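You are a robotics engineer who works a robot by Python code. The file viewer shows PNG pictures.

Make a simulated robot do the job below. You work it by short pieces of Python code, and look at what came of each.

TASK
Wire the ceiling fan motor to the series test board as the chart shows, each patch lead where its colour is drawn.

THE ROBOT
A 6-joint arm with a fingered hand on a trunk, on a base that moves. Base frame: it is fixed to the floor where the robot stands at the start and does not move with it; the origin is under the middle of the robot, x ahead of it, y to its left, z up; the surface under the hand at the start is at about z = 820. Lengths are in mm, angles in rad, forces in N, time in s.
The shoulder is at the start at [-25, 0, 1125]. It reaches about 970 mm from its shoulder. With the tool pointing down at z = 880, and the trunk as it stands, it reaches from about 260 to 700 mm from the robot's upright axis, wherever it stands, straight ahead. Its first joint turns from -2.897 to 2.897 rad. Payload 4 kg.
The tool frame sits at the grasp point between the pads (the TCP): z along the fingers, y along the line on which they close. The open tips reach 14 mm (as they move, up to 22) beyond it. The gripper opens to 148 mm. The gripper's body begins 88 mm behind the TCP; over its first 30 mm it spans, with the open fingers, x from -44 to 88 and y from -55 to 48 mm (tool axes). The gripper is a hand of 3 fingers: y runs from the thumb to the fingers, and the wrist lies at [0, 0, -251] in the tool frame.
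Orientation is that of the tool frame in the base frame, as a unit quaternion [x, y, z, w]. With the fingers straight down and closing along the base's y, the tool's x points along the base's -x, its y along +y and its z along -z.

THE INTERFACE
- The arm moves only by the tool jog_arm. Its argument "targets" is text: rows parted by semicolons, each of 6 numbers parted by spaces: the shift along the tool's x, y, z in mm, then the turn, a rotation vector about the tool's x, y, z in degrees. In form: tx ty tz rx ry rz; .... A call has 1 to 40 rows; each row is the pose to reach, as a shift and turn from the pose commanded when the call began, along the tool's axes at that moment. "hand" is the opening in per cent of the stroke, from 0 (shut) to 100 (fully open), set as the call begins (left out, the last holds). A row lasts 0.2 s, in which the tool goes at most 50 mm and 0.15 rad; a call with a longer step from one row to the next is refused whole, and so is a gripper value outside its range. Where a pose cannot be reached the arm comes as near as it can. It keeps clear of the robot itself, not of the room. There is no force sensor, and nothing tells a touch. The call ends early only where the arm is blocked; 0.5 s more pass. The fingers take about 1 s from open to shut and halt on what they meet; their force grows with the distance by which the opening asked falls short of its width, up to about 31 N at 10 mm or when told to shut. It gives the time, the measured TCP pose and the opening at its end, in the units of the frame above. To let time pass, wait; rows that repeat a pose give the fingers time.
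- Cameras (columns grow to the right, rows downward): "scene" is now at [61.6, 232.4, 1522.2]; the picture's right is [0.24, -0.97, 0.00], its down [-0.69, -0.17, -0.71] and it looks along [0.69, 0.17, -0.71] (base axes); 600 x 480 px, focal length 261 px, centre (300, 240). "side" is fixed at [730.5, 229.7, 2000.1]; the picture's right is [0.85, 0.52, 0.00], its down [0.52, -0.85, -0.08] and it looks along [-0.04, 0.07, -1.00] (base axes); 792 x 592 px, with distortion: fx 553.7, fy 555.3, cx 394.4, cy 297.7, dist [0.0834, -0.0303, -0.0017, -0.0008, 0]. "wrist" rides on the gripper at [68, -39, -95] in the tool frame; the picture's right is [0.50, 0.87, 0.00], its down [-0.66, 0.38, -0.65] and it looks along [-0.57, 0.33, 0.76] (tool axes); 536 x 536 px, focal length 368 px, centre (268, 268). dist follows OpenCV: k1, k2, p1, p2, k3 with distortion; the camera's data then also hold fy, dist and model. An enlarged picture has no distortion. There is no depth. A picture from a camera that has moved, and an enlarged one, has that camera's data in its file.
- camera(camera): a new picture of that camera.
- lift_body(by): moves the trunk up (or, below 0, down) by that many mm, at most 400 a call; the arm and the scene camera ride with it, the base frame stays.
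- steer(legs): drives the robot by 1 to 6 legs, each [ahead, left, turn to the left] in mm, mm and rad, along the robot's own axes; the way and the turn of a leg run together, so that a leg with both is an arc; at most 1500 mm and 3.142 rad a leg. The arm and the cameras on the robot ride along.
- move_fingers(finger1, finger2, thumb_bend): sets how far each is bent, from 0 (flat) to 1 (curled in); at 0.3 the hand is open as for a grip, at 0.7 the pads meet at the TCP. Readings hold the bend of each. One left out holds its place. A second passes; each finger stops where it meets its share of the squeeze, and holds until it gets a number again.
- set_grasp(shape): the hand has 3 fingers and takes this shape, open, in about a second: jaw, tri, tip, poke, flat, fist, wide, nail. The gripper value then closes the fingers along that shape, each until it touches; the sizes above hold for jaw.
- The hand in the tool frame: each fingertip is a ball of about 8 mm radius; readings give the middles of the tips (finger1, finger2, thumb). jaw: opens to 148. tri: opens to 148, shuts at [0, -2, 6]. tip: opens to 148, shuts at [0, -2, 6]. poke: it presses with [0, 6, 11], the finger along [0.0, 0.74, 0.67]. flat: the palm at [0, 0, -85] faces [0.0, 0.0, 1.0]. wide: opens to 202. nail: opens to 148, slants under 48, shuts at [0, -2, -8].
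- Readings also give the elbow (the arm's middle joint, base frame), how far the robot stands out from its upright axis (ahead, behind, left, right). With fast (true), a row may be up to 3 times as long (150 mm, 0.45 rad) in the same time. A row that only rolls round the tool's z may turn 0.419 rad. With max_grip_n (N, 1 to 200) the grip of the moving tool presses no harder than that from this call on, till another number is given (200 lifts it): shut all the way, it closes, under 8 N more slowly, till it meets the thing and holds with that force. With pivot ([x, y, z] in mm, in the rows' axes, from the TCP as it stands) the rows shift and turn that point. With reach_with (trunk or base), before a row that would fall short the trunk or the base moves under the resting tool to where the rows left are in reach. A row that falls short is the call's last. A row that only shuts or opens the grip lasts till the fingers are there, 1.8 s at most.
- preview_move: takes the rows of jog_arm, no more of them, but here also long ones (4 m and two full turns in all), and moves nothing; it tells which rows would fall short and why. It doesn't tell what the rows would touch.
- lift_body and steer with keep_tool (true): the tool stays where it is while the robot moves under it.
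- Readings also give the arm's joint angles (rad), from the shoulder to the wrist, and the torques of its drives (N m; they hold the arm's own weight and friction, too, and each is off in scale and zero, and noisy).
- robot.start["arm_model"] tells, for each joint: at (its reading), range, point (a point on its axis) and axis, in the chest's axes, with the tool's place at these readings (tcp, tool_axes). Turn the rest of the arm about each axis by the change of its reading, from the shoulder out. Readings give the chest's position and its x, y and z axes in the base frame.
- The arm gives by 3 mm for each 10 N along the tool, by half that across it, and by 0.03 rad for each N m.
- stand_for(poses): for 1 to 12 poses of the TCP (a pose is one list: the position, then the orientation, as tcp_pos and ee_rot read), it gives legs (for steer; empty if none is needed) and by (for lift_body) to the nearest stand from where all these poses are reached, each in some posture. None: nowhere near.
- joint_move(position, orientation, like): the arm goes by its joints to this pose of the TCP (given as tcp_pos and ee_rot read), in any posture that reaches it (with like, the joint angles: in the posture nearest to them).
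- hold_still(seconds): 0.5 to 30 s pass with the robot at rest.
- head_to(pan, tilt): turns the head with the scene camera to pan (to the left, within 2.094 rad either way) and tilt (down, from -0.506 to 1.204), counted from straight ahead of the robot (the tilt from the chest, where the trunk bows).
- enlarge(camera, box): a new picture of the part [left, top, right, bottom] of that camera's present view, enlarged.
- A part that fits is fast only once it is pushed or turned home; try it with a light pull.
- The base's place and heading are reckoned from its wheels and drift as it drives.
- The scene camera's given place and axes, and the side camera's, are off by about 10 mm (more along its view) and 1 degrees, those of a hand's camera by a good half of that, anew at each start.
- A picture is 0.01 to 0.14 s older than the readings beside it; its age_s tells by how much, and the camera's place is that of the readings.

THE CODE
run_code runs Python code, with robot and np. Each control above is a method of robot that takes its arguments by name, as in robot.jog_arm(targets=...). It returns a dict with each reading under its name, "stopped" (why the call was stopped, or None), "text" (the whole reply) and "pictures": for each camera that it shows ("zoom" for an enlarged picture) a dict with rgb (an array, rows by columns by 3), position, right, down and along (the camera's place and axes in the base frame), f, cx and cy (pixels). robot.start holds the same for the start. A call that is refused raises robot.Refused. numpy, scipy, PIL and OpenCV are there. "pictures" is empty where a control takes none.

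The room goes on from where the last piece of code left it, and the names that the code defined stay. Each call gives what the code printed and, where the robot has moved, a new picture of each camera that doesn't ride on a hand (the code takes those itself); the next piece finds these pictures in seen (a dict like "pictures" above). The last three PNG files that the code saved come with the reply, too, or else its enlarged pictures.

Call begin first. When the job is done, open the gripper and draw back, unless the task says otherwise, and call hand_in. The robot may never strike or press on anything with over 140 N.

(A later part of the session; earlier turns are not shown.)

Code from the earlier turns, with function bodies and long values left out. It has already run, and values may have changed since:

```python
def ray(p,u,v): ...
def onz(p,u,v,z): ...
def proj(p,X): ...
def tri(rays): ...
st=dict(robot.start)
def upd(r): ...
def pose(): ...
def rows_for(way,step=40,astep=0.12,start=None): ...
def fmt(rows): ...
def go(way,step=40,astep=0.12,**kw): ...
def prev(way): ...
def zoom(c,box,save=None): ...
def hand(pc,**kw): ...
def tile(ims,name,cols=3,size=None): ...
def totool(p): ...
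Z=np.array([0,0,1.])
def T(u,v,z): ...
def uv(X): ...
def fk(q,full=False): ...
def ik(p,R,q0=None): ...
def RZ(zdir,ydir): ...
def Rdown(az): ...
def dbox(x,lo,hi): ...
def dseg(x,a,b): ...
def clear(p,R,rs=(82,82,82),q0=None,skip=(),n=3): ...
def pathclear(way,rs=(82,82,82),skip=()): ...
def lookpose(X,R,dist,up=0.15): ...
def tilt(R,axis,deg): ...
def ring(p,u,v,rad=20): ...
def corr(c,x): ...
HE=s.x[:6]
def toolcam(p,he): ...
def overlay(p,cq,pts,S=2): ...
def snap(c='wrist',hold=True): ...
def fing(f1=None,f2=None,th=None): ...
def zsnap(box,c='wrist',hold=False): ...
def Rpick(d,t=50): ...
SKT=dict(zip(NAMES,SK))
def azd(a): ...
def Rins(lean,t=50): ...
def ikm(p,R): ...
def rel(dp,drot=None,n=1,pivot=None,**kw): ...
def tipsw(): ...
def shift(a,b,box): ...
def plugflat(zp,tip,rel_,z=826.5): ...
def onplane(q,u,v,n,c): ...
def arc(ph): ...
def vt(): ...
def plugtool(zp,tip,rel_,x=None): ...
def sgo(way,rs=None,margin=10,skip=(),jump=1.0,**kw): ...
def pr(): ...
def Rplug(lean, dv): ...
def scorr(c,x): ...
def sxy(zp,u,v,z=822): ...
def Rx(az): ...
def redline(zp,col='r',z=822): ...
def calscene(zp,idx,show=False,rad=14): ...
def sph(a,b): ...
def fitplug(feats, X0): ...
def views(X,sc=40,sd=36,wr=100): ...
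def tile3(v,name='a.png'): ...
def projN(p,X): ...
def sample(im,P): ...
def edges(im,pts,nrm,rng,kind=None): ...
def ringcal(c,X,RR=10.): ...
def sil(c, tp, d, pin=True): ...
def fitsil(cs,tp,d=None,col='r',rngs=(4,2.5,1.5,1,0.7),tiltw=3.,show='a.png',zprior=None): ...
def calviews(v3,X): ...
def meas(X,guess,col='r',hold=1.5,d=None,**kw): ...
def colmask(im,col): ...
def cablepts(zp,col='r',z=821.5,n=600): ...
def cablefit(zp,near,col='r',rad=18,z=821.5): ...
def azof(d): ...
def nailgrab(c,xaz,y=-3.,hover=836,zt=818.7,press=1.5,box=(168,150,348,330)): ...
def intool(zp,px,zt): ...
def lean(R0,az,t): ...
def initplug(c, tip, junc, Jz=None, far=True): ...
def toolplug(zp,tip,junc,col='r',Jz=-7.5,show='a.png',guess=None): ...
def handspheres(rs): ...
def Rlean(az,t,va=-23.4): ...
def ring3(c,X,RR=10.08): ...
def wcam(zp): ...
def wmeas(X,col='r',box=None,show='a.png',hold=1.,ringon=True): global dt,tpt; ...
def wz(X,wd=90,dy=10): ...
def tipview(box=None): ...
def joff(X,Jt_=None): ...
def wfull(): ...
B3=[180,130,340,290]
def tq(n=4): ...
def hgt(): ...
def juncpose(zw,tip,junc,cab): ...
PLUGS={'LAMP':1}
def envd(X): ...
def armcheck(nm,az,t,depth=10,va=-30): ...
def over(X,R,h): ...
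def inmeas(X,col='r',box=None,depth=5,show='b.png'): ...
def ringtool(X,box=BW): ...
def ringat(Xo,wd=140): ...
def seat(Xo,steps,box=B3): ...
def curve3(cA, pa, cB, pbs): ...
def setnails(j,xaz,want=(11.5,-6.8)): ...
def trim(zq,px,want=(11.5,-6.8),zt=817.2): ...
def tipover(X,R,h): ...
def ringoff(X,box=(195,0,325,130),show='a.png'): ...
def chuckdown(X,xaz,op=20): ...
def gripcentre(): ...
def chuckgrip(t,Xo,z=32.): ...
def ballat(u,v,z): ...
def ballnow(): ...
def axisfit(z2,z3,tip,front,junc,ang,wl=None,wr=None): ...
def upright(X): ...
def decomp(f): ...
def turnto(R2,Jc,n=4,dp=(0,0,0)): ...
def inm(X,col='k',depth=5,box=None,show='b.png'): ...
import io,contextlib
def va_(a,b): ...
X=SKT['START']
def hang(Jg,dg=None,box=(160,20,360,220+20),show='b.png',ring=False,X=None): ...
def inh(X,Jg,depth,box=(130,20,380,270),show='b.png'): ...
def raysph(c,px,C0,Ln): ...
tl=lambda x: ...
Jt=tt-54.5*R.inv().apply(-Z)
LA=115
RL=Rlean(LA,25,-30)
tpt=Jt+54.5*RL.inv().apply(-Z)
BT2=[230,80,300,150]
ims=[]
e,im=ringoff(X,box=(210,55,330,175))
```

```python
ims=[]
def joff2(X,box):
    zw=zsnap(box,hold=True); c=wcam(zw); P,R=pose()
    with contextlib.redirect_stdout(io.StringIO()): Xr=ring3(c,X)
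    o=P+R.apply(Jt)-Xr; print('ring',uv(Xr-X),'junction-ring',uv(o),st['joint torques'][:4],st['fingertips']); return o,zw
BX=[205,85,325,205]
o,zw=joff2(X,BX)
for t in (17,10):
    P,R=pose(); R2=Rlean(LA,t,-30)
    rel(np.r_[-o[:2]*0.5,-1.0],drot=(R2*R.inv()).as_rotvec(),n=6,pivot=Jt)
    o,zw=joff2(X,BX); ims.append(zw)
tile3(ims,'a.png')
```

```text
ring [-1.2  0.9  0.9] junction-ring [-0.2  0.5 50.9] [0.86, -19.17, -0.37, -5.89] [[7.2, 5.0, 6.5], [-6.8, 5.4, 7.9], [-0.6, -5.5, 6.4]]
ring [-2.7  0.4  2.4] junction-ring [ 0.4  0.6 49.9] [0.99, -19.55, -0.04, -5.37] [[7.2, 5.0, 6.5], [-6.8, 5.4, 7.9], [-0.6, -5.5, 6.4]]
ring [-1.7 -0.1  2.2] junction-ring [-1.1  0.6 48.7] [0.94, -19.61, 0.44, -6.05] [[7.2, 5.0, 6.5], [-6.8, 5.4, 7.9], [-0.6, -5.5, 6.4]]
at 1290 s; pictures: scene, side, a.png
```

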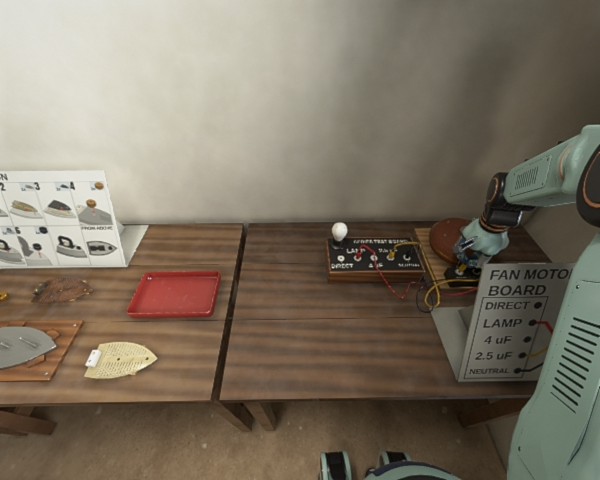

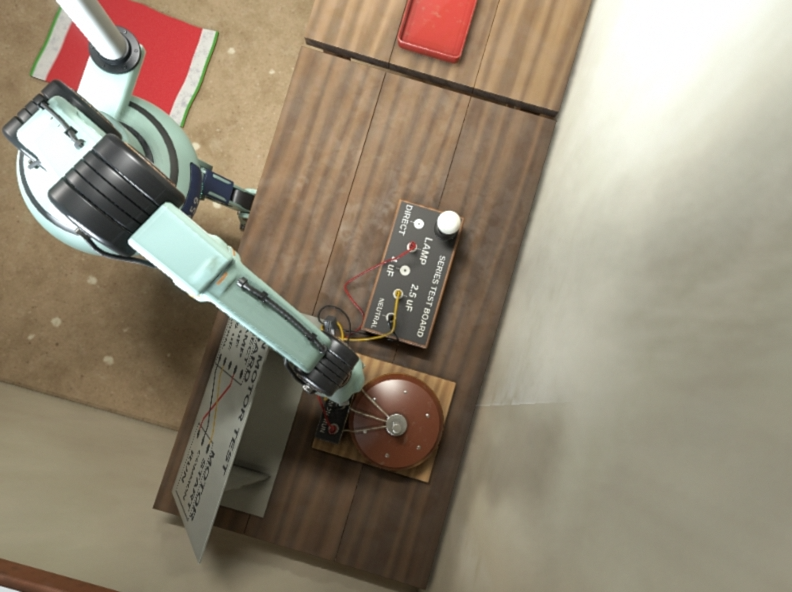

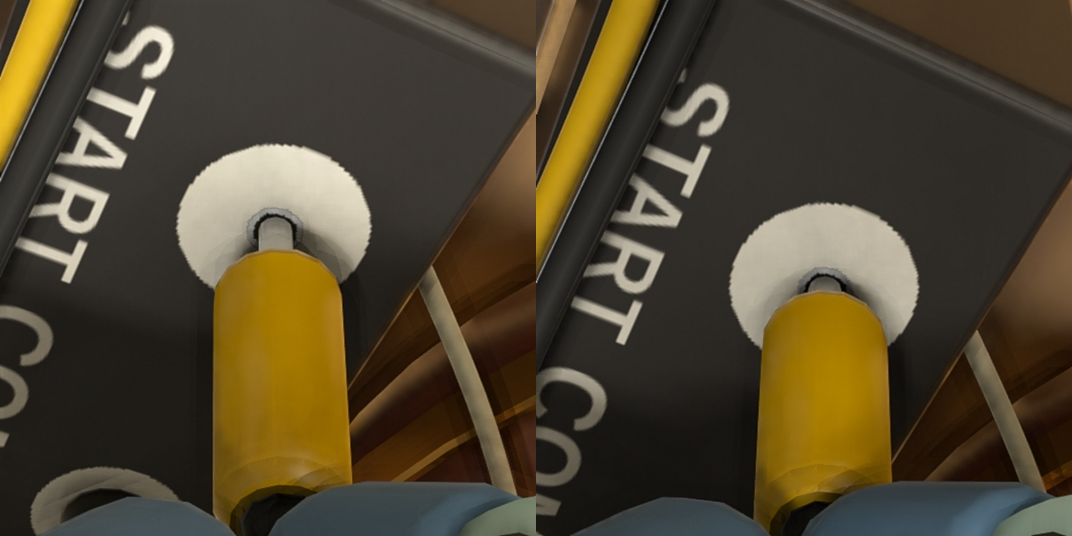

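```python
ims=[]; BX=[205,110,325,230]
P,R=pose(); R2=Rx(85)
rel(np.r_[-o[:2]*0.7,-1.0],drot=(R2*R.inv()).as_rotvec(),n=7,pivot=Jt)
o,zw=joff2(X,BX); ims.append(zw)
for k in range(3):
    rel(np.r_[-o[:2]*0.5,-1.5]); o,zw=joff2(X,BX); ims.append(zw)
tile3([ims[0],ims[2],ims[3]],'a.png'); print(tq(2))
```

```text
ring [-2.   1.   1.8] junction-ring [ 0.7 -0.4 48. ] [1.68, -20.33, -0.35, -5.68] [[7.2, 5.0, 6.5], [-6.8, 5.4, 7.9], [-0.6, -5.5, 6.4]]
ring [-1.  -0.2  2.1] junction-ring [-0.1 -0.2 46.9] [1.39, -19.46, 0.5, -5.45] [[7.2, 5.0, 6.5], [-6.8, 5.4, 7.9], [-0.6, -5.5, 6.4]]
ring [-1.6  0.5  1.4] junction-ring [-0.4 -0.  44.8] [1.22, -20.01, 0.29, -5.77] [[7.2, 5.0, 6.5], [-6.8, 5.4, 7.9], [-0.6, -5.5, 6.4]]
ring [-2.6  1.1  2.3] junction-ring [ 0.4  0.  43.9] [1.47, -19.75, 0.15, -5.23] [[7.2, 5.0, 6.5], [-6.8, 5.4, 7.9], [-0.6, -5.5, 6.4]]
[  1.3 -19.5   0.1  -5.3  -0.1  -0.1  -0.1]
at 1297 s; pictures: scene, side, a.png
```

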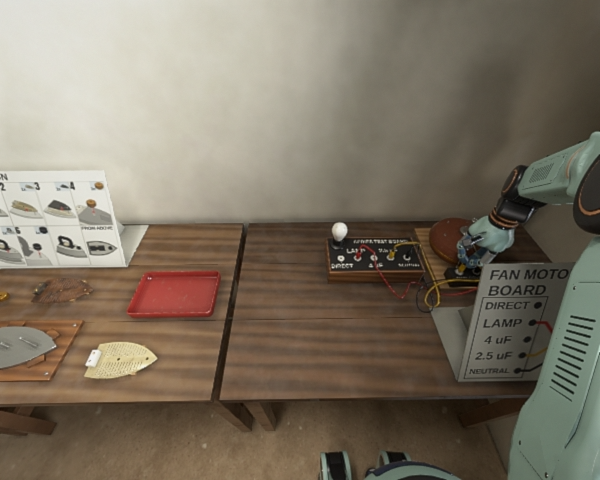

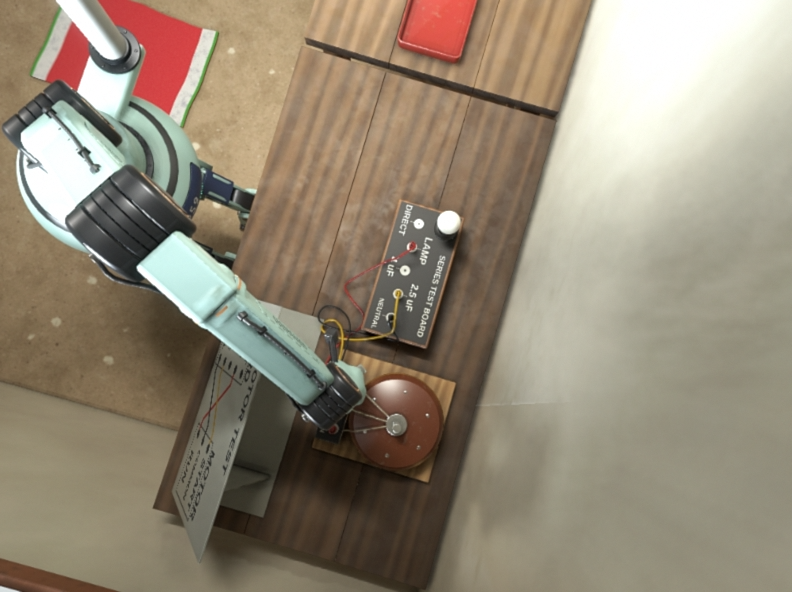

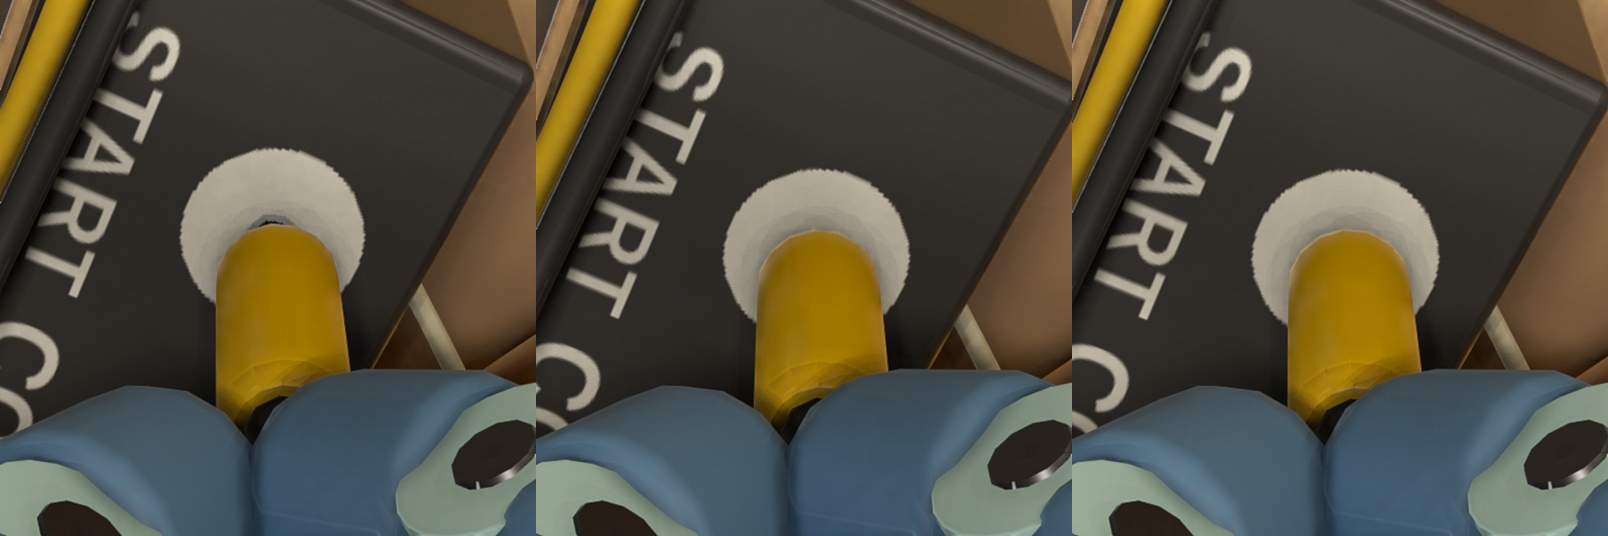

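```python
rel([0,0,1.5])
hand(20,max_grip_n=200)
upd(robot.hold_still(seconds=0.7))
t,zw=ringtool(X,[170,100,350,280])
tile3([zw,wfull()],'a.png'); pr()
q0=np.array(st['joint angles'])
for xaz in (75,85,95):
    print(xaz,[clear(X+Z*h_,Rx(xaz),rs,q0,n=2)[2] for h_,rs in ((35,(22,22,22)),(27,(12,12,12)),(27,(19,19,19)))])
```

```text
tip 20 w 29.1 [0.62, 0.62, 0.62] [[20.3, 11.9, 5.9], [-19.7, 10.7, 5.7], [0.3, -22.4, 6.2]]
ring off [-1.7  0.8  2. ] n 56 med 0.004
ring in tool [ 3.2  2.2 58.8]
[708.1 -74.2 929.9] [[20.3, 11.9, 5.9], [-19.7, 10.7, 5.7], [0.3, -22.4, 6.2]] [924.1 924.2 923.6] 29.1
75 [[(1.0, 'mid', 'plugCOMMON'), (3.9, 'dj', 'plugCOMMON')], [(1.4, 'kn', 'plugCOMMON'), (5.7, 'mid', 'plugCOMMON')], [(0.1, 'kn', 'plugCOMMON'), (1.8, 'mid', 'plugCOMMON')]]
85 [[(5.7, 'dj', 'motor'), (6.9, 'mid', 'plugCOMMON')], [(6.3, 'dj', 'motor'), (6.8, 'kn', 'plugCOMMON')], [(2.7, 'dj', 'motor'), (5.0, 'tip', 'motor')]]
95 [[(2.1, 'dj', 'motor'), (5.6, 'tip', 'motor')], [(4.0, 'dj', 'motor'), (7.9, 'tip', 'motor')], [(-0.5, 'dj', 'motor'), (3.2, 'tip', 'motor')]]
at 1299 s; pictures: scene, side, a.png
```

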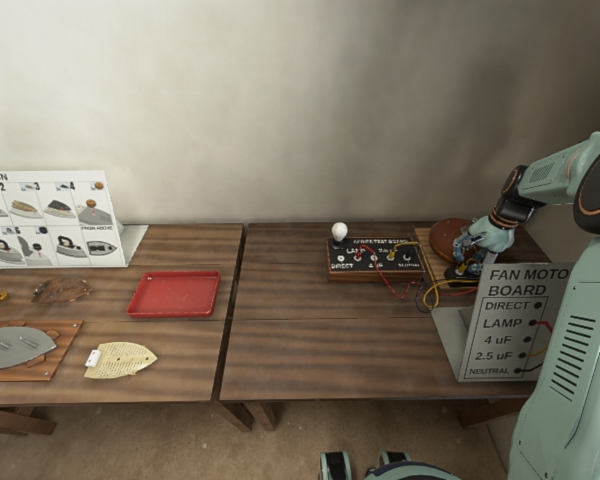

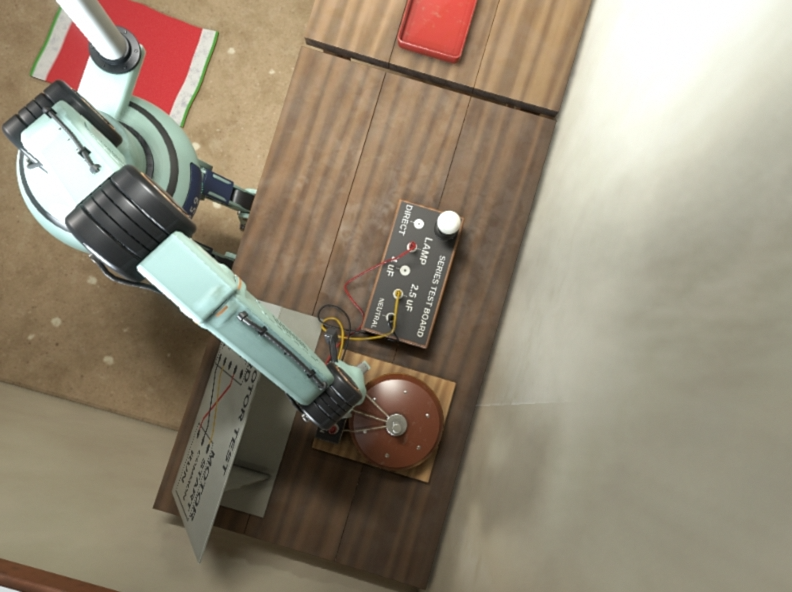

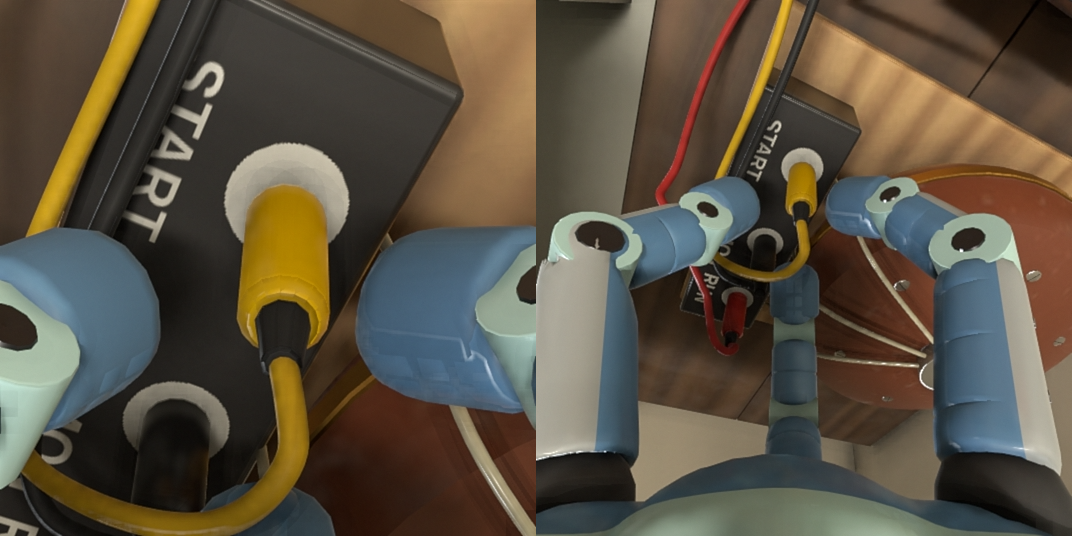

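```python
P,R=pose()
v_=R.apply([t[0],t[1],0]); v_[2]=-6; rel(v_,n=3)
rel([0,0,-16],n=4)
t,zw=ringtool(X,B3)
tile3([zw,wfull()],'a.png'); pr(); print(tq(2))
```

```text
ring off [-1.5  0.1  1.3] n 55 med 0.007
ring in tool [-0.1  0.1 37.6]
[710.7 -71.7 908.1] [[20.3, 11.9, 5.9], [-19.7, 10.7, 5.7], [0.3, -22.4, 6.2]] [902.3 902.4 901.8] 29.1
[  1.7 -22.3  -0.   -6.1  -0.1  -0.   -0.1]
at 1303 s; pictures: scene, side, a.png
```

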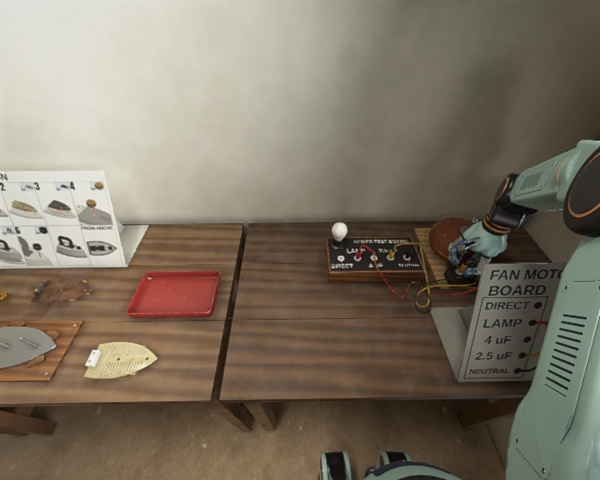

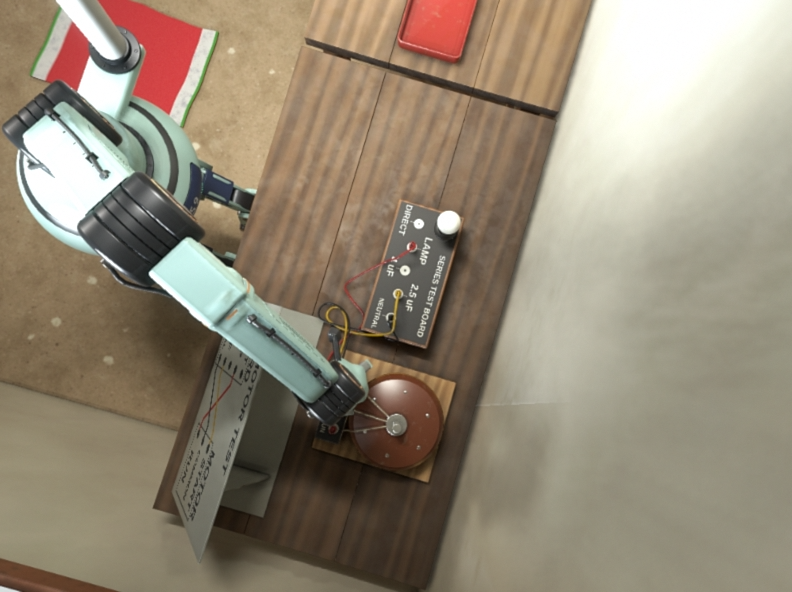

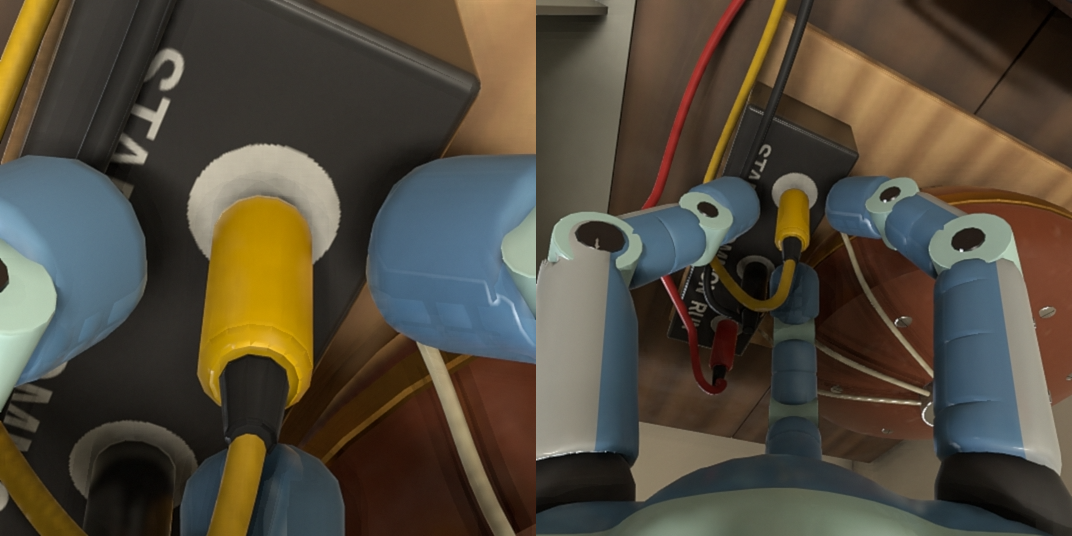

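```python
def ringtop():
    zw=zsnap([208,150,308,250],hold=True); g=zw['rgb'].astype(float).min(axis=2)
    best=[]
    for x in range(225,315,6):
        col=g[:200,x-2:x+3].mean(axis=1); i=np.argmax(col>110)
        best.append(i-1+(110-col[i-1])/(col[i]-col[i-1]+1e-9))
    y=np.min(best); ct=toolcam(zw,HE)
    # near rim point: 10.08 mm toward the camera from the tool axis
    n=np.array([68,-39,0.]); n/=np.linalg.norm(n)
    p=onplane(ct,268,y,n,10.08)
    return round(p[2],1),zw
rel([0,0,-3.3])
print('open',ringtop()[0],ringtool(X,B3)[0])
hand(0,max_grip_n=25)
d_,zw=ringtop(); print('shut',d_,gripcentre(),st['joint torques'][:4],round(pose()[0][2],1)); ims=[zw]
for dz in (-2.5,-2.5):
    rel([0,0,dz]); d_,zw=ringtop(); print(dz,d_,st['joint torques'][:4],round(pose()[0][2],1)); ims.append(zw)
tile3(ims,'a.png'); pr()
```

```text
ring off [-1.2  0.7  2.4] n 55 med 0.01
ring in tool [-0.1  0.1 34.7]
open 34.5 [-0.1  0.1 34.7]
tip 0 w 6.0 [0.68, 0.67, 0.69] [[9.6, 4.8, 5.1], [-11.3, 7.2, 6.2], [0.2, -8.9, 5.4]]
shut 33.5 [-1.1  2.3] [1.33, -23.2, -0.14, -7.17] 905.3
-2.5 33.0 [0.86, -20.59, -0.56, -6.0] 904.2
-2.5 32.2 [0.8, -18.11, 0.14, -5.34] 903.3
[710.4 -71.3 903.3] [[10.7, 5.4, 4.8], [-10.4, 7.6, 4.5], [0.3, -8.3, 5.0]] [898.5 898.8 898.2] 6.7
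at 1308 s; pictures: scene, side, a.png
```

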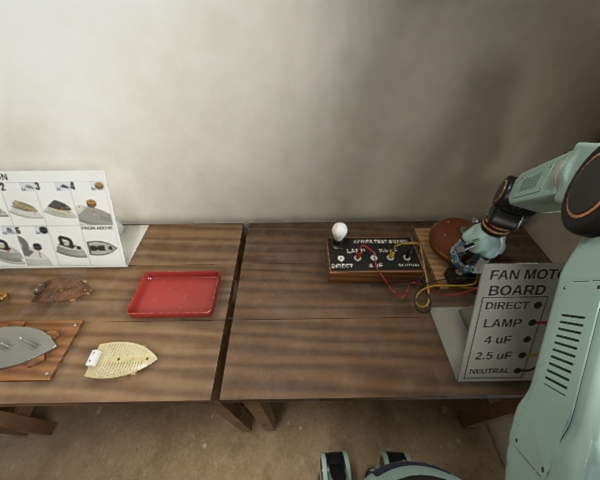

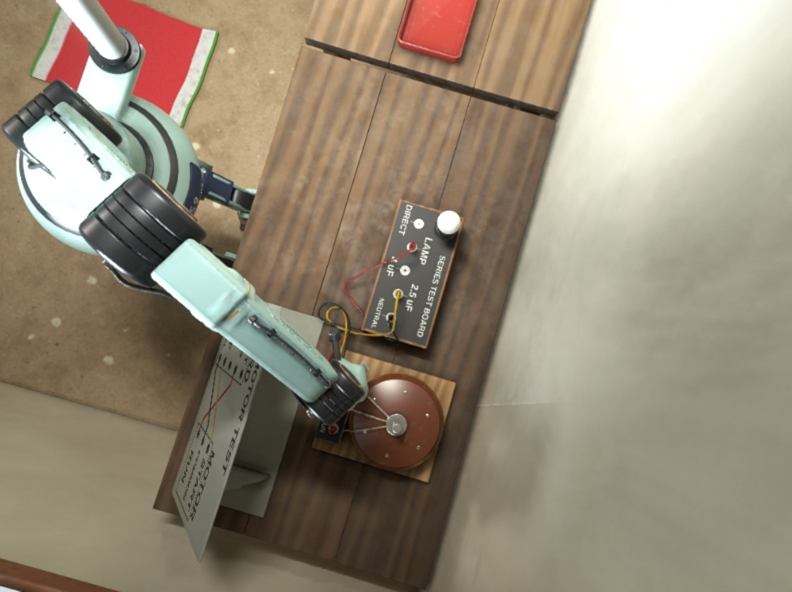

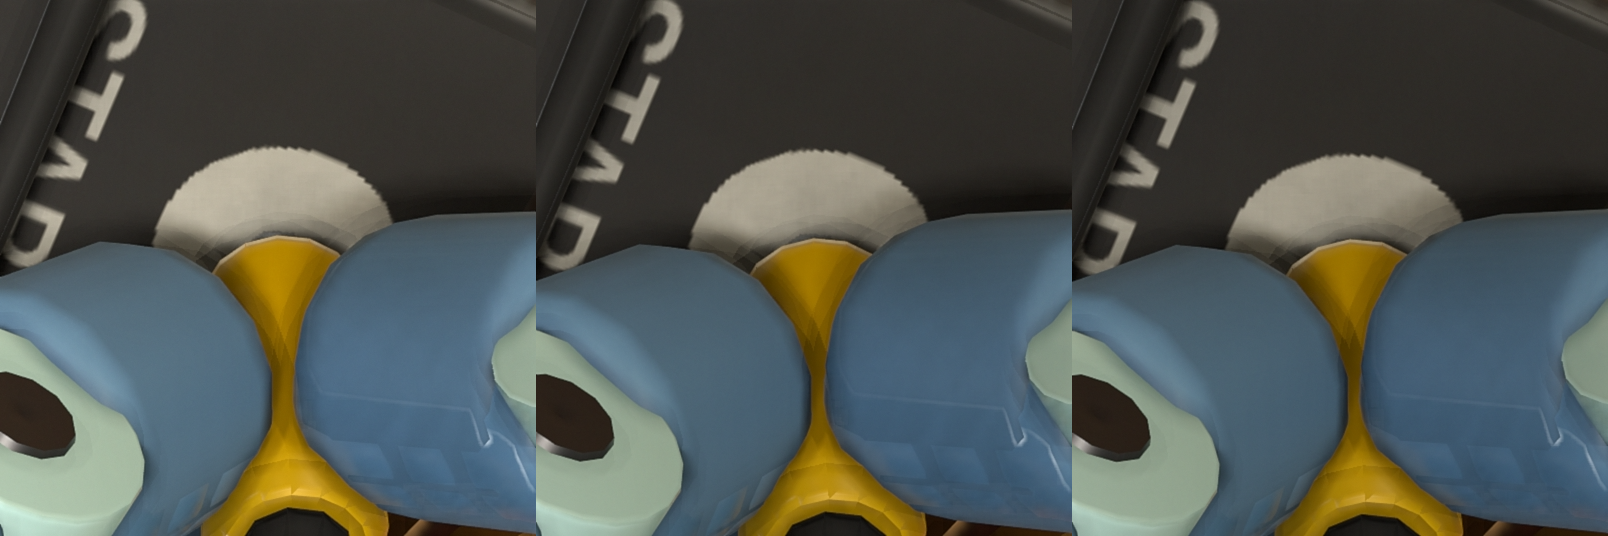

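```python
P,R=pose(); v_=R.apply([0,-1.5,0]); v_[2]=0; rel(v_)
d_,zw=ringtop(); print('shift',d_,gripcentre(),st['joint torques'][:4],round(pose()[0][2],1)); ims=[zw]
for dz in (-2,-2,-2):
    rel([0,0,dz]); d_,zw=ringtop(); print(dz,d_,st['joint torques'][:4],round(pose()[0][2],1)); ims.append(zw)
tile3([ims[0],ims[2],ims[3]],'a.png'); pr()
```

```text
shift 32.0 [-0.2  2.9] [0.77, -19.46, 0.36, -5.2] 903.2
-2 31.0 [1.96, -17.26, 0.47, -3.78] 902.8
-2 30.4 [1.86, -16.13, 0.05, -3.68] 901.6
-2 60.9 [1.32, -17.61, 0.02, -3.87] 898.5
[708.5 -71.6 898.5] [[10.7, 5.4, 4.8], [-10.4, 7.6, 4.5], [0.3, -8.3, 5.0]] [893.8 894.  893.4] 6.4
at 1312 s; pictures: scene, side, a.png
```

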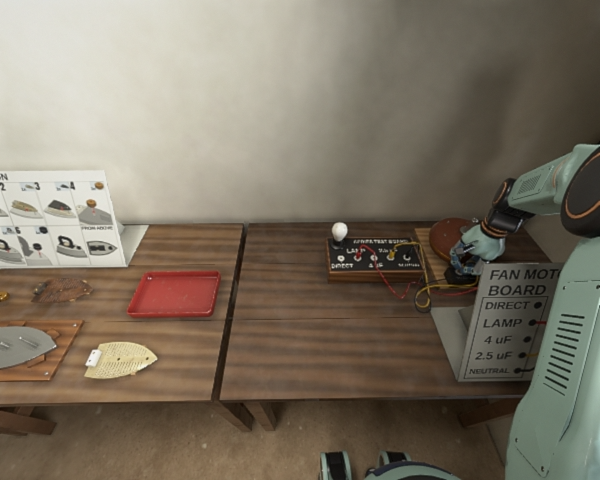

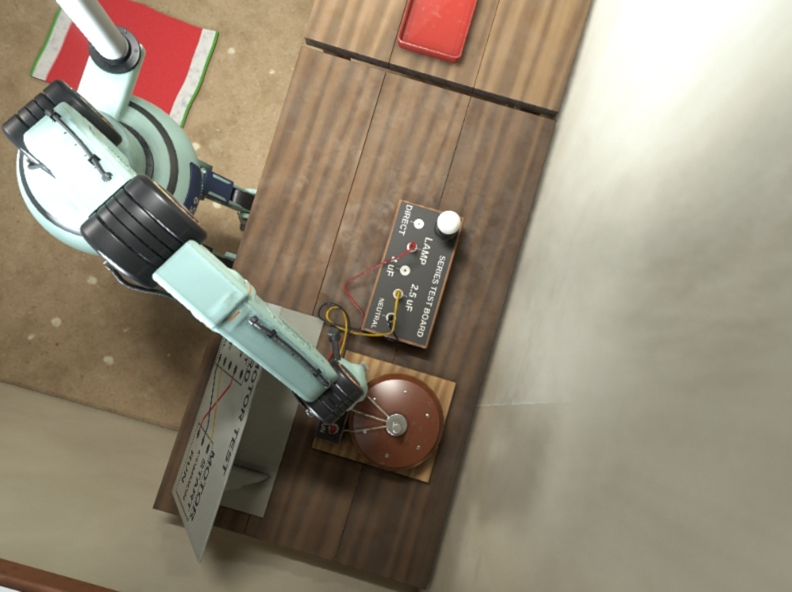

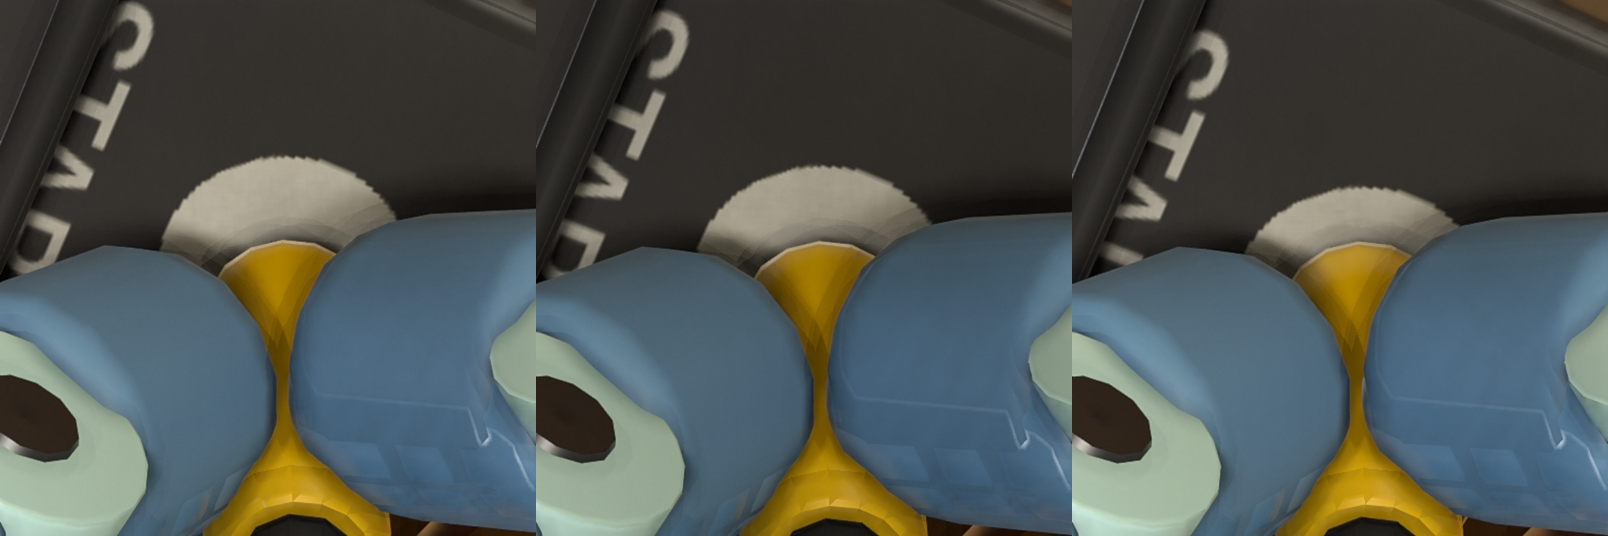

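```python
def ringtop():
    zw=zsnap([208,150,308,250],hold=True); g=zw['rgb'].astype(float).min(axis=2)
    best=[]
    for x in range(260,315,6):
        col=g[100:235,x-2:x+3].mean(axis=1); i=np.argmax(col>100)
        if i>0: best.append(100+i-1+(100-col[i-1])/(col[i]-col[i-1]+1e-9))
    y=np.min(best); ct=toolcam(zw,HE)
    n=np.array([68,-39,0.]); n/=np.linalg.norm(n)
    return round(onplane(ct,268,y,n,10.08)[2],1),zw
ims=[]
for dz in (0,-2,-2,5,3,2,-5,-3,-2,7):
    if dz: rel([0,0,dz])
    d_,zw=ringtop(); print(dz,d_,st['joint torques'][:4],round(pose()[0][2],1)); ims.append(zw)
tile3([ims[2],ims[5],ims[-1]],'a.png'); pr()
```

```text
0 27.1 [1.65, -17.79, -0.21, -4.43] 898.4
-2 26.1 [1.4, -16.93, -0.46, -4.32] 897.8
-2 25.5 [1.02, -14.08, 0.01, -3.22] 897.3
5 25.8 [0.88, -20.18, -0.16, -5.52] 897.8
3 26.4 [1.25, -23.94, -0.21, -6.69] 899.0
2 27.1 [1.23, -26.96, 0.04, -9.34] 899.5
-5 26.4 [1.95, -20.05, -0.06, -5.54] 898.9
-3 25.9 [1.34, -17.61, -0.45, -4.5] 895.5
-2 25.0 [0.92, -15.26, -0.15, -3.51] 895.2
7 25.7 [1.42, -22.0, -0.07, -5.87] 897.7
[708.6 -70.9 897.7] [[10.8, 5.2, 5.3], [-11.4, 6.9, 5.3], [0.1, -9.0, 5.7]] [892.5 892.4 891.9] 6.7
at 1322 s; pictures: scene, side, a.png
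```

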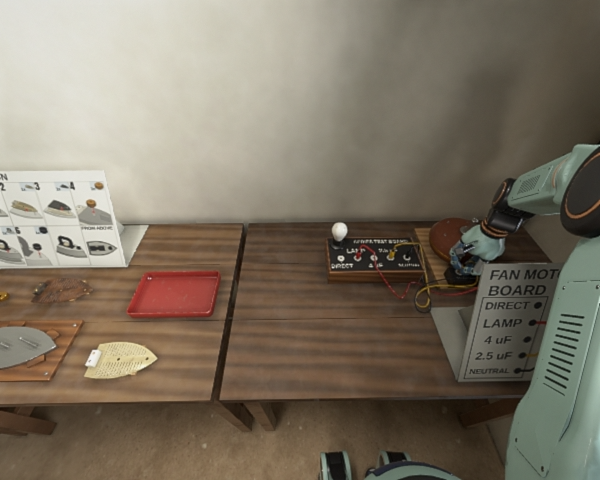

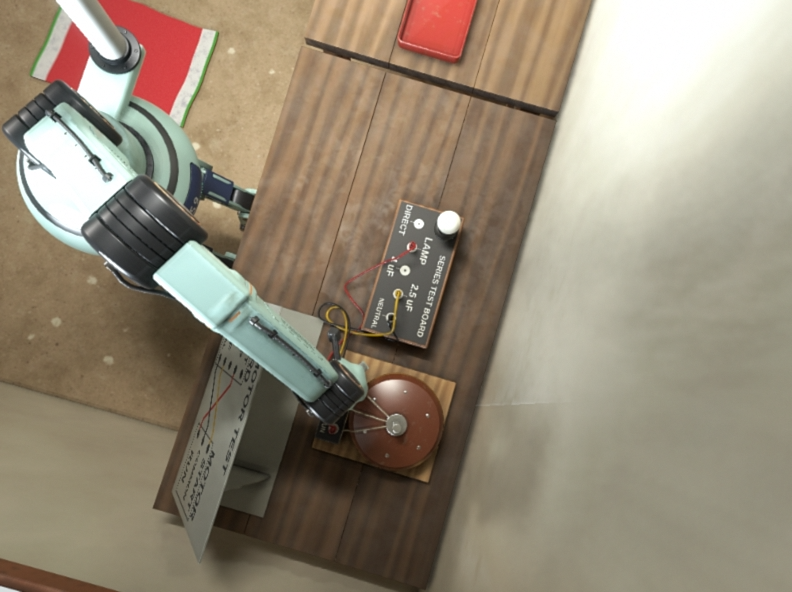

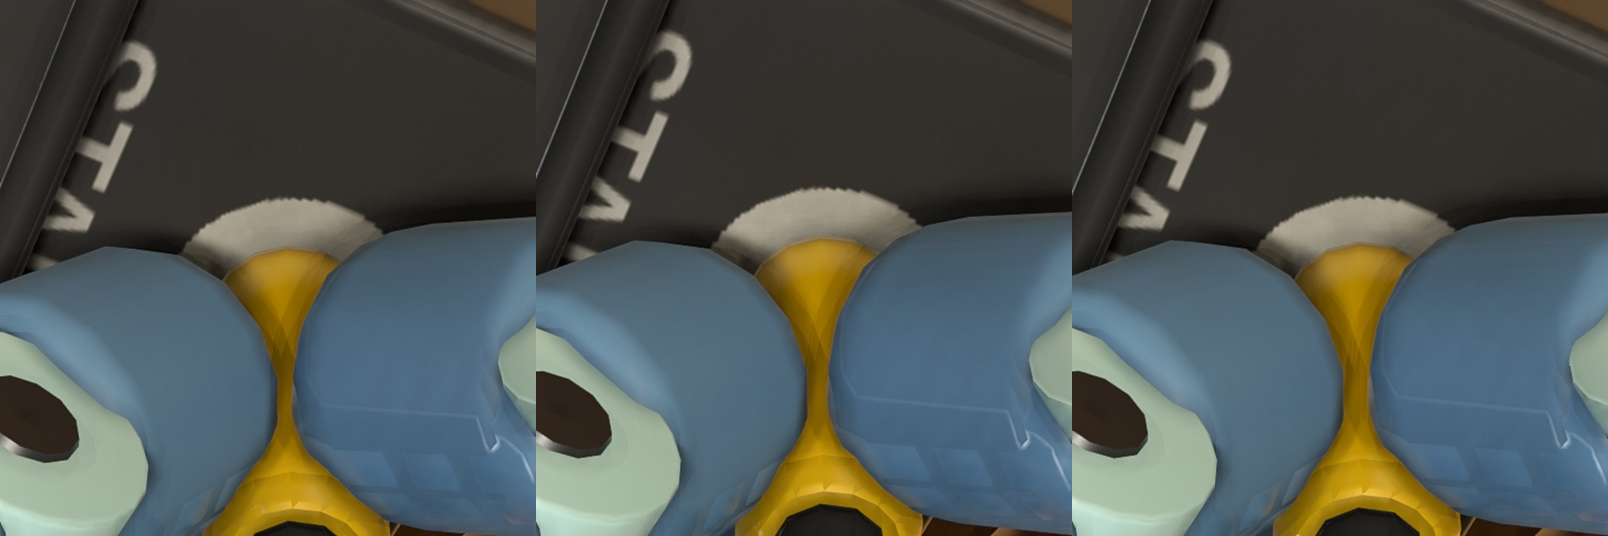

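```python
hand(16,max_grip_n=200)
rel([0,0,20],n=5); upd(robot.hold_still(seconds=0.5)); w1=wfull()
rel([0,0,25],n=5); upd(robot.hold_still(seconds=0.5)); w2=wfull()
tile3([w1,w2],'a.png'); pr(); PLUGS['START']=1
```

```text
tip 16 w 25.3 [0.64, 0.64, 0.64] [[17.5, 9.1, 5.0], [-17.8, 9.5, 5.2], [-0.2, -20.2, 5.6]]
[710.  -71.  942.7] [[17.7, 9.0, 5.2], [-16.9, 10.3, 5.0], [-0.2, -20.2, 5.6]] [937.6 937.7 937. ] 24.8
at 1327 s; pictures: scene, side, a.png
```

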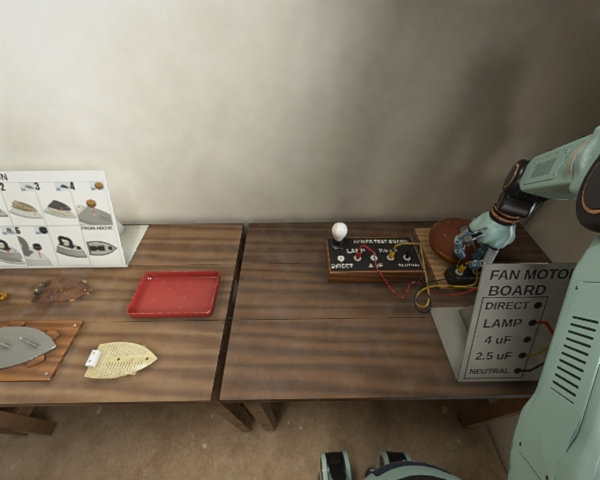

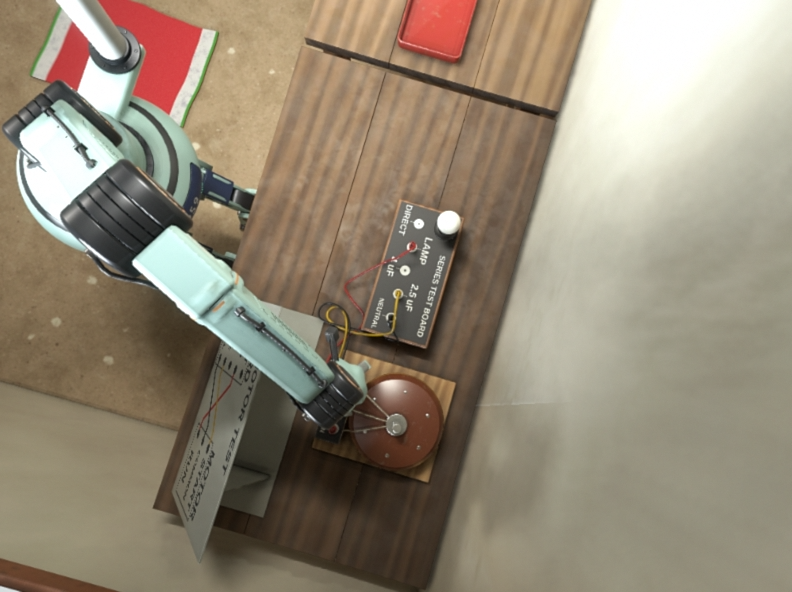

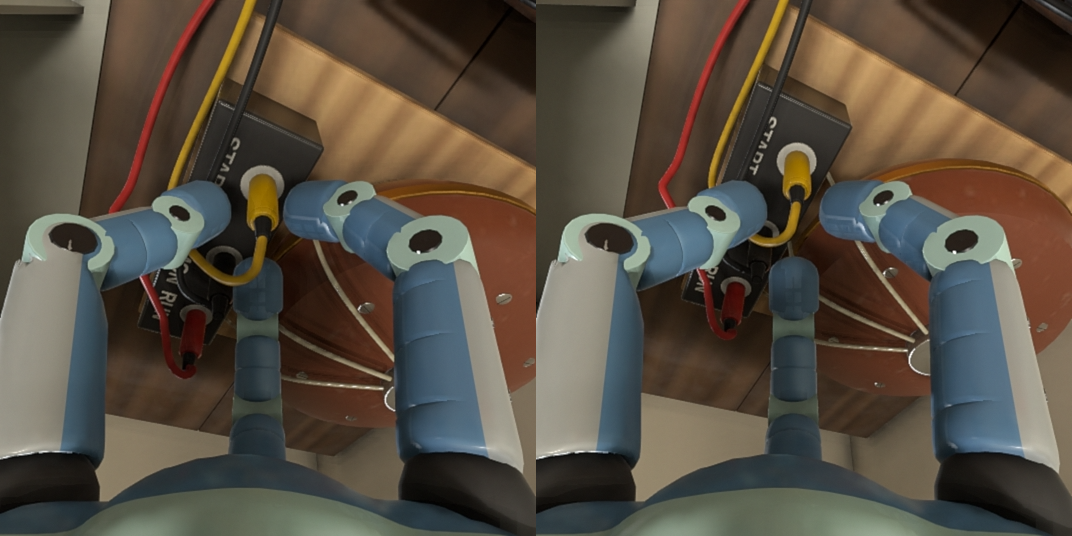

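```python
rel([0,0,70],n=4)
r=sgo([(T(715,-40,1030),Rlean(100,20,-30)),(T(735,-10,1010),Rlean(80,32,-30))],step=25)
upd(robot.hold_still(seconds=0.7))
w=wfull(); c=corr(w,HE); ims=[]
for nm in ('START','COMMON','RUN'):
    px=proj(c,SKT[nm]+Z*12); print(nm,px)
    wd=64; x0=int(min(max(0,px[0]-wd/2),536-wd)); y0=int(min(max(0,px[1]-wd/2),536-wd))
    ims.append(zsnap([x0,y0,x0+wd,y0+wd]))
tile3(ims,'a.png'); tile3([w],'b.png')
```

```text
check ((75.1, 'base', 'chart'), np.float64(0.0), np.float64(0.4), [0.12, 0.57, 0.0, 1.47, -0.62, 1.09, 0.9])
at [ 711.1  179.5 1011.1] err [-1.8  0.2  1.1] ang 0.005 w 24.8 q [0.117, 0.562, 0.0, 1.485, -0.625, 1.087, 0.915]
START [242.2  90. ]
COMMON [257.7 138.2]
RUN [268.8 172.5]
at 1332 s; pictures: scene, side, a.png, b.png
```

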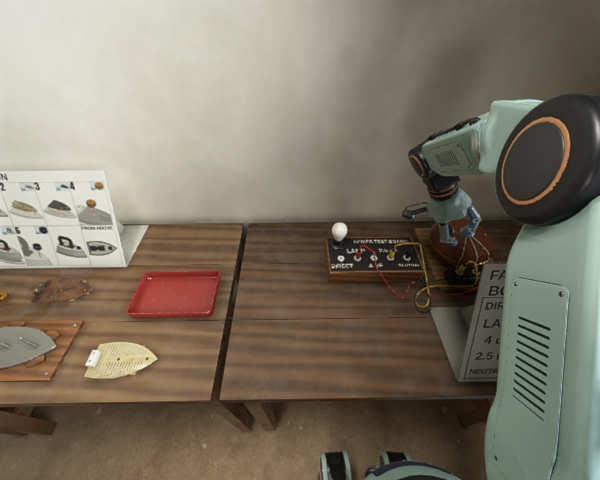

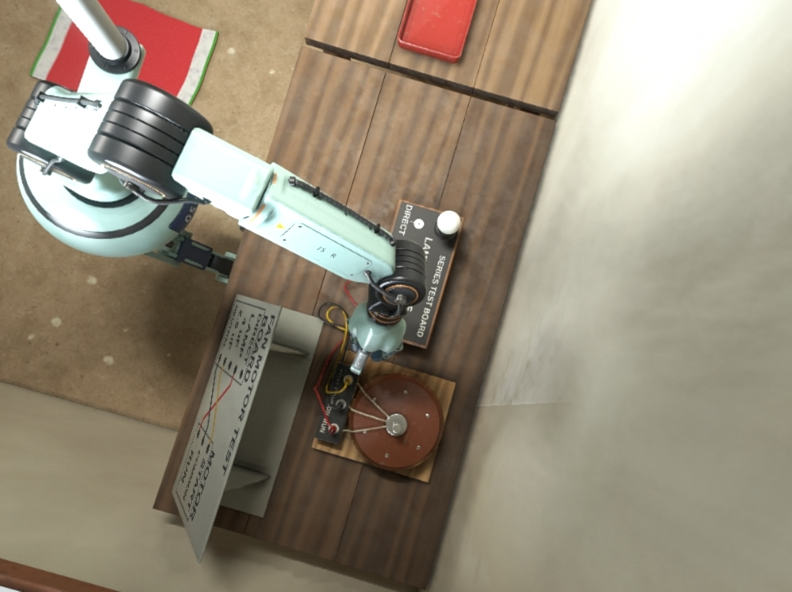

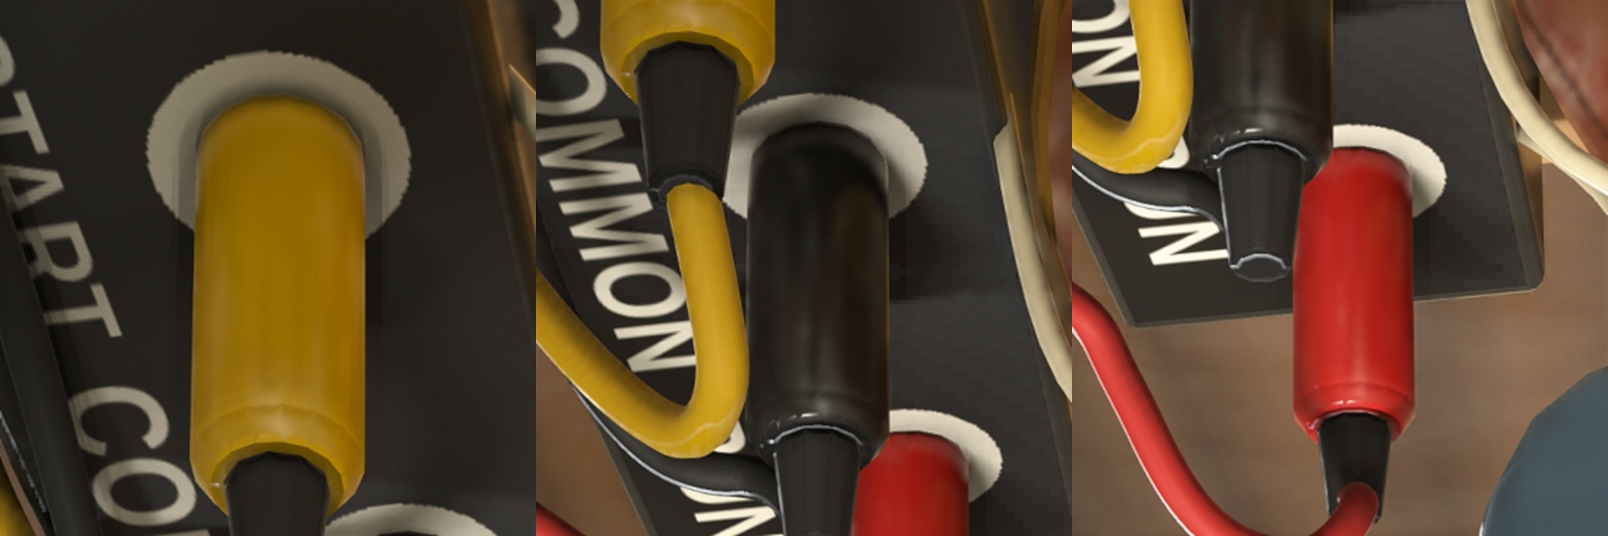

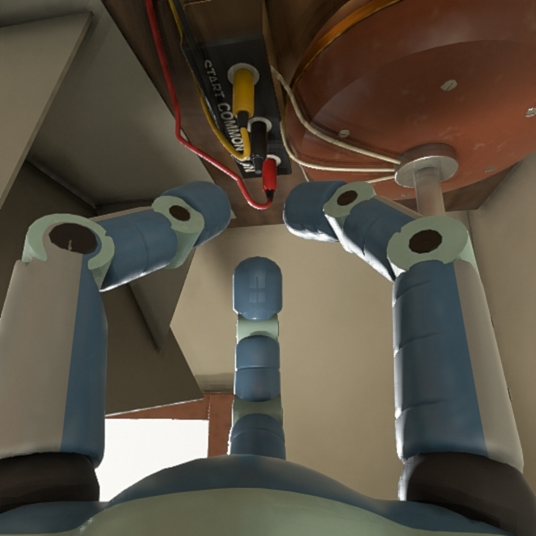

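```python
r=sgo([(T(720,30,1060),Rlean(90,20,-30)),(T(715,200,1060),Rlean(100,15,-30)),(T(700,290,1030),Rlean(115,32,-30))],step=30)
upd(robot.hold_still(seconds=0.7))
w=wfull(); c=corr(w,HE); ims=[]
for nm in ('LAMP','2.5uF','NEUTRAL'):
    px=proj(c,SKT[nm]+Z*12); print(nm,px)
    wd=60; x0=int(min(max(0,px[0]-wd/2),536-wd)); y0=int(min(max(0,px[1]-wd/2),536-wd))
    ims.append(zsnap([x0,y0,x0+wd,y0+wd]))
tile3(ims,'a.png'); tile3([w],'b.png')
```

```text
check ((89.9, 'kn', 'chart'), np.float64(0.0), np.float64(0.34), [-0.47, 0.39, 0.0, 1.74, -0.74, 1.04, 0.99])
at [ 603.2  460.4 1029.6] err [ 1.3  0.2 -0.4] ang 0.004 w 24.8 q [-0.471, 0.396, 0.0, 1.745, -0.738, 1.038, 0.984]
LAMP [290.  104.1]
2.5uF [238.1 173.7]
NEUTRAL [220.9 196.8]
at 1335 s; pictures: scene, side, a.png, b.png
```

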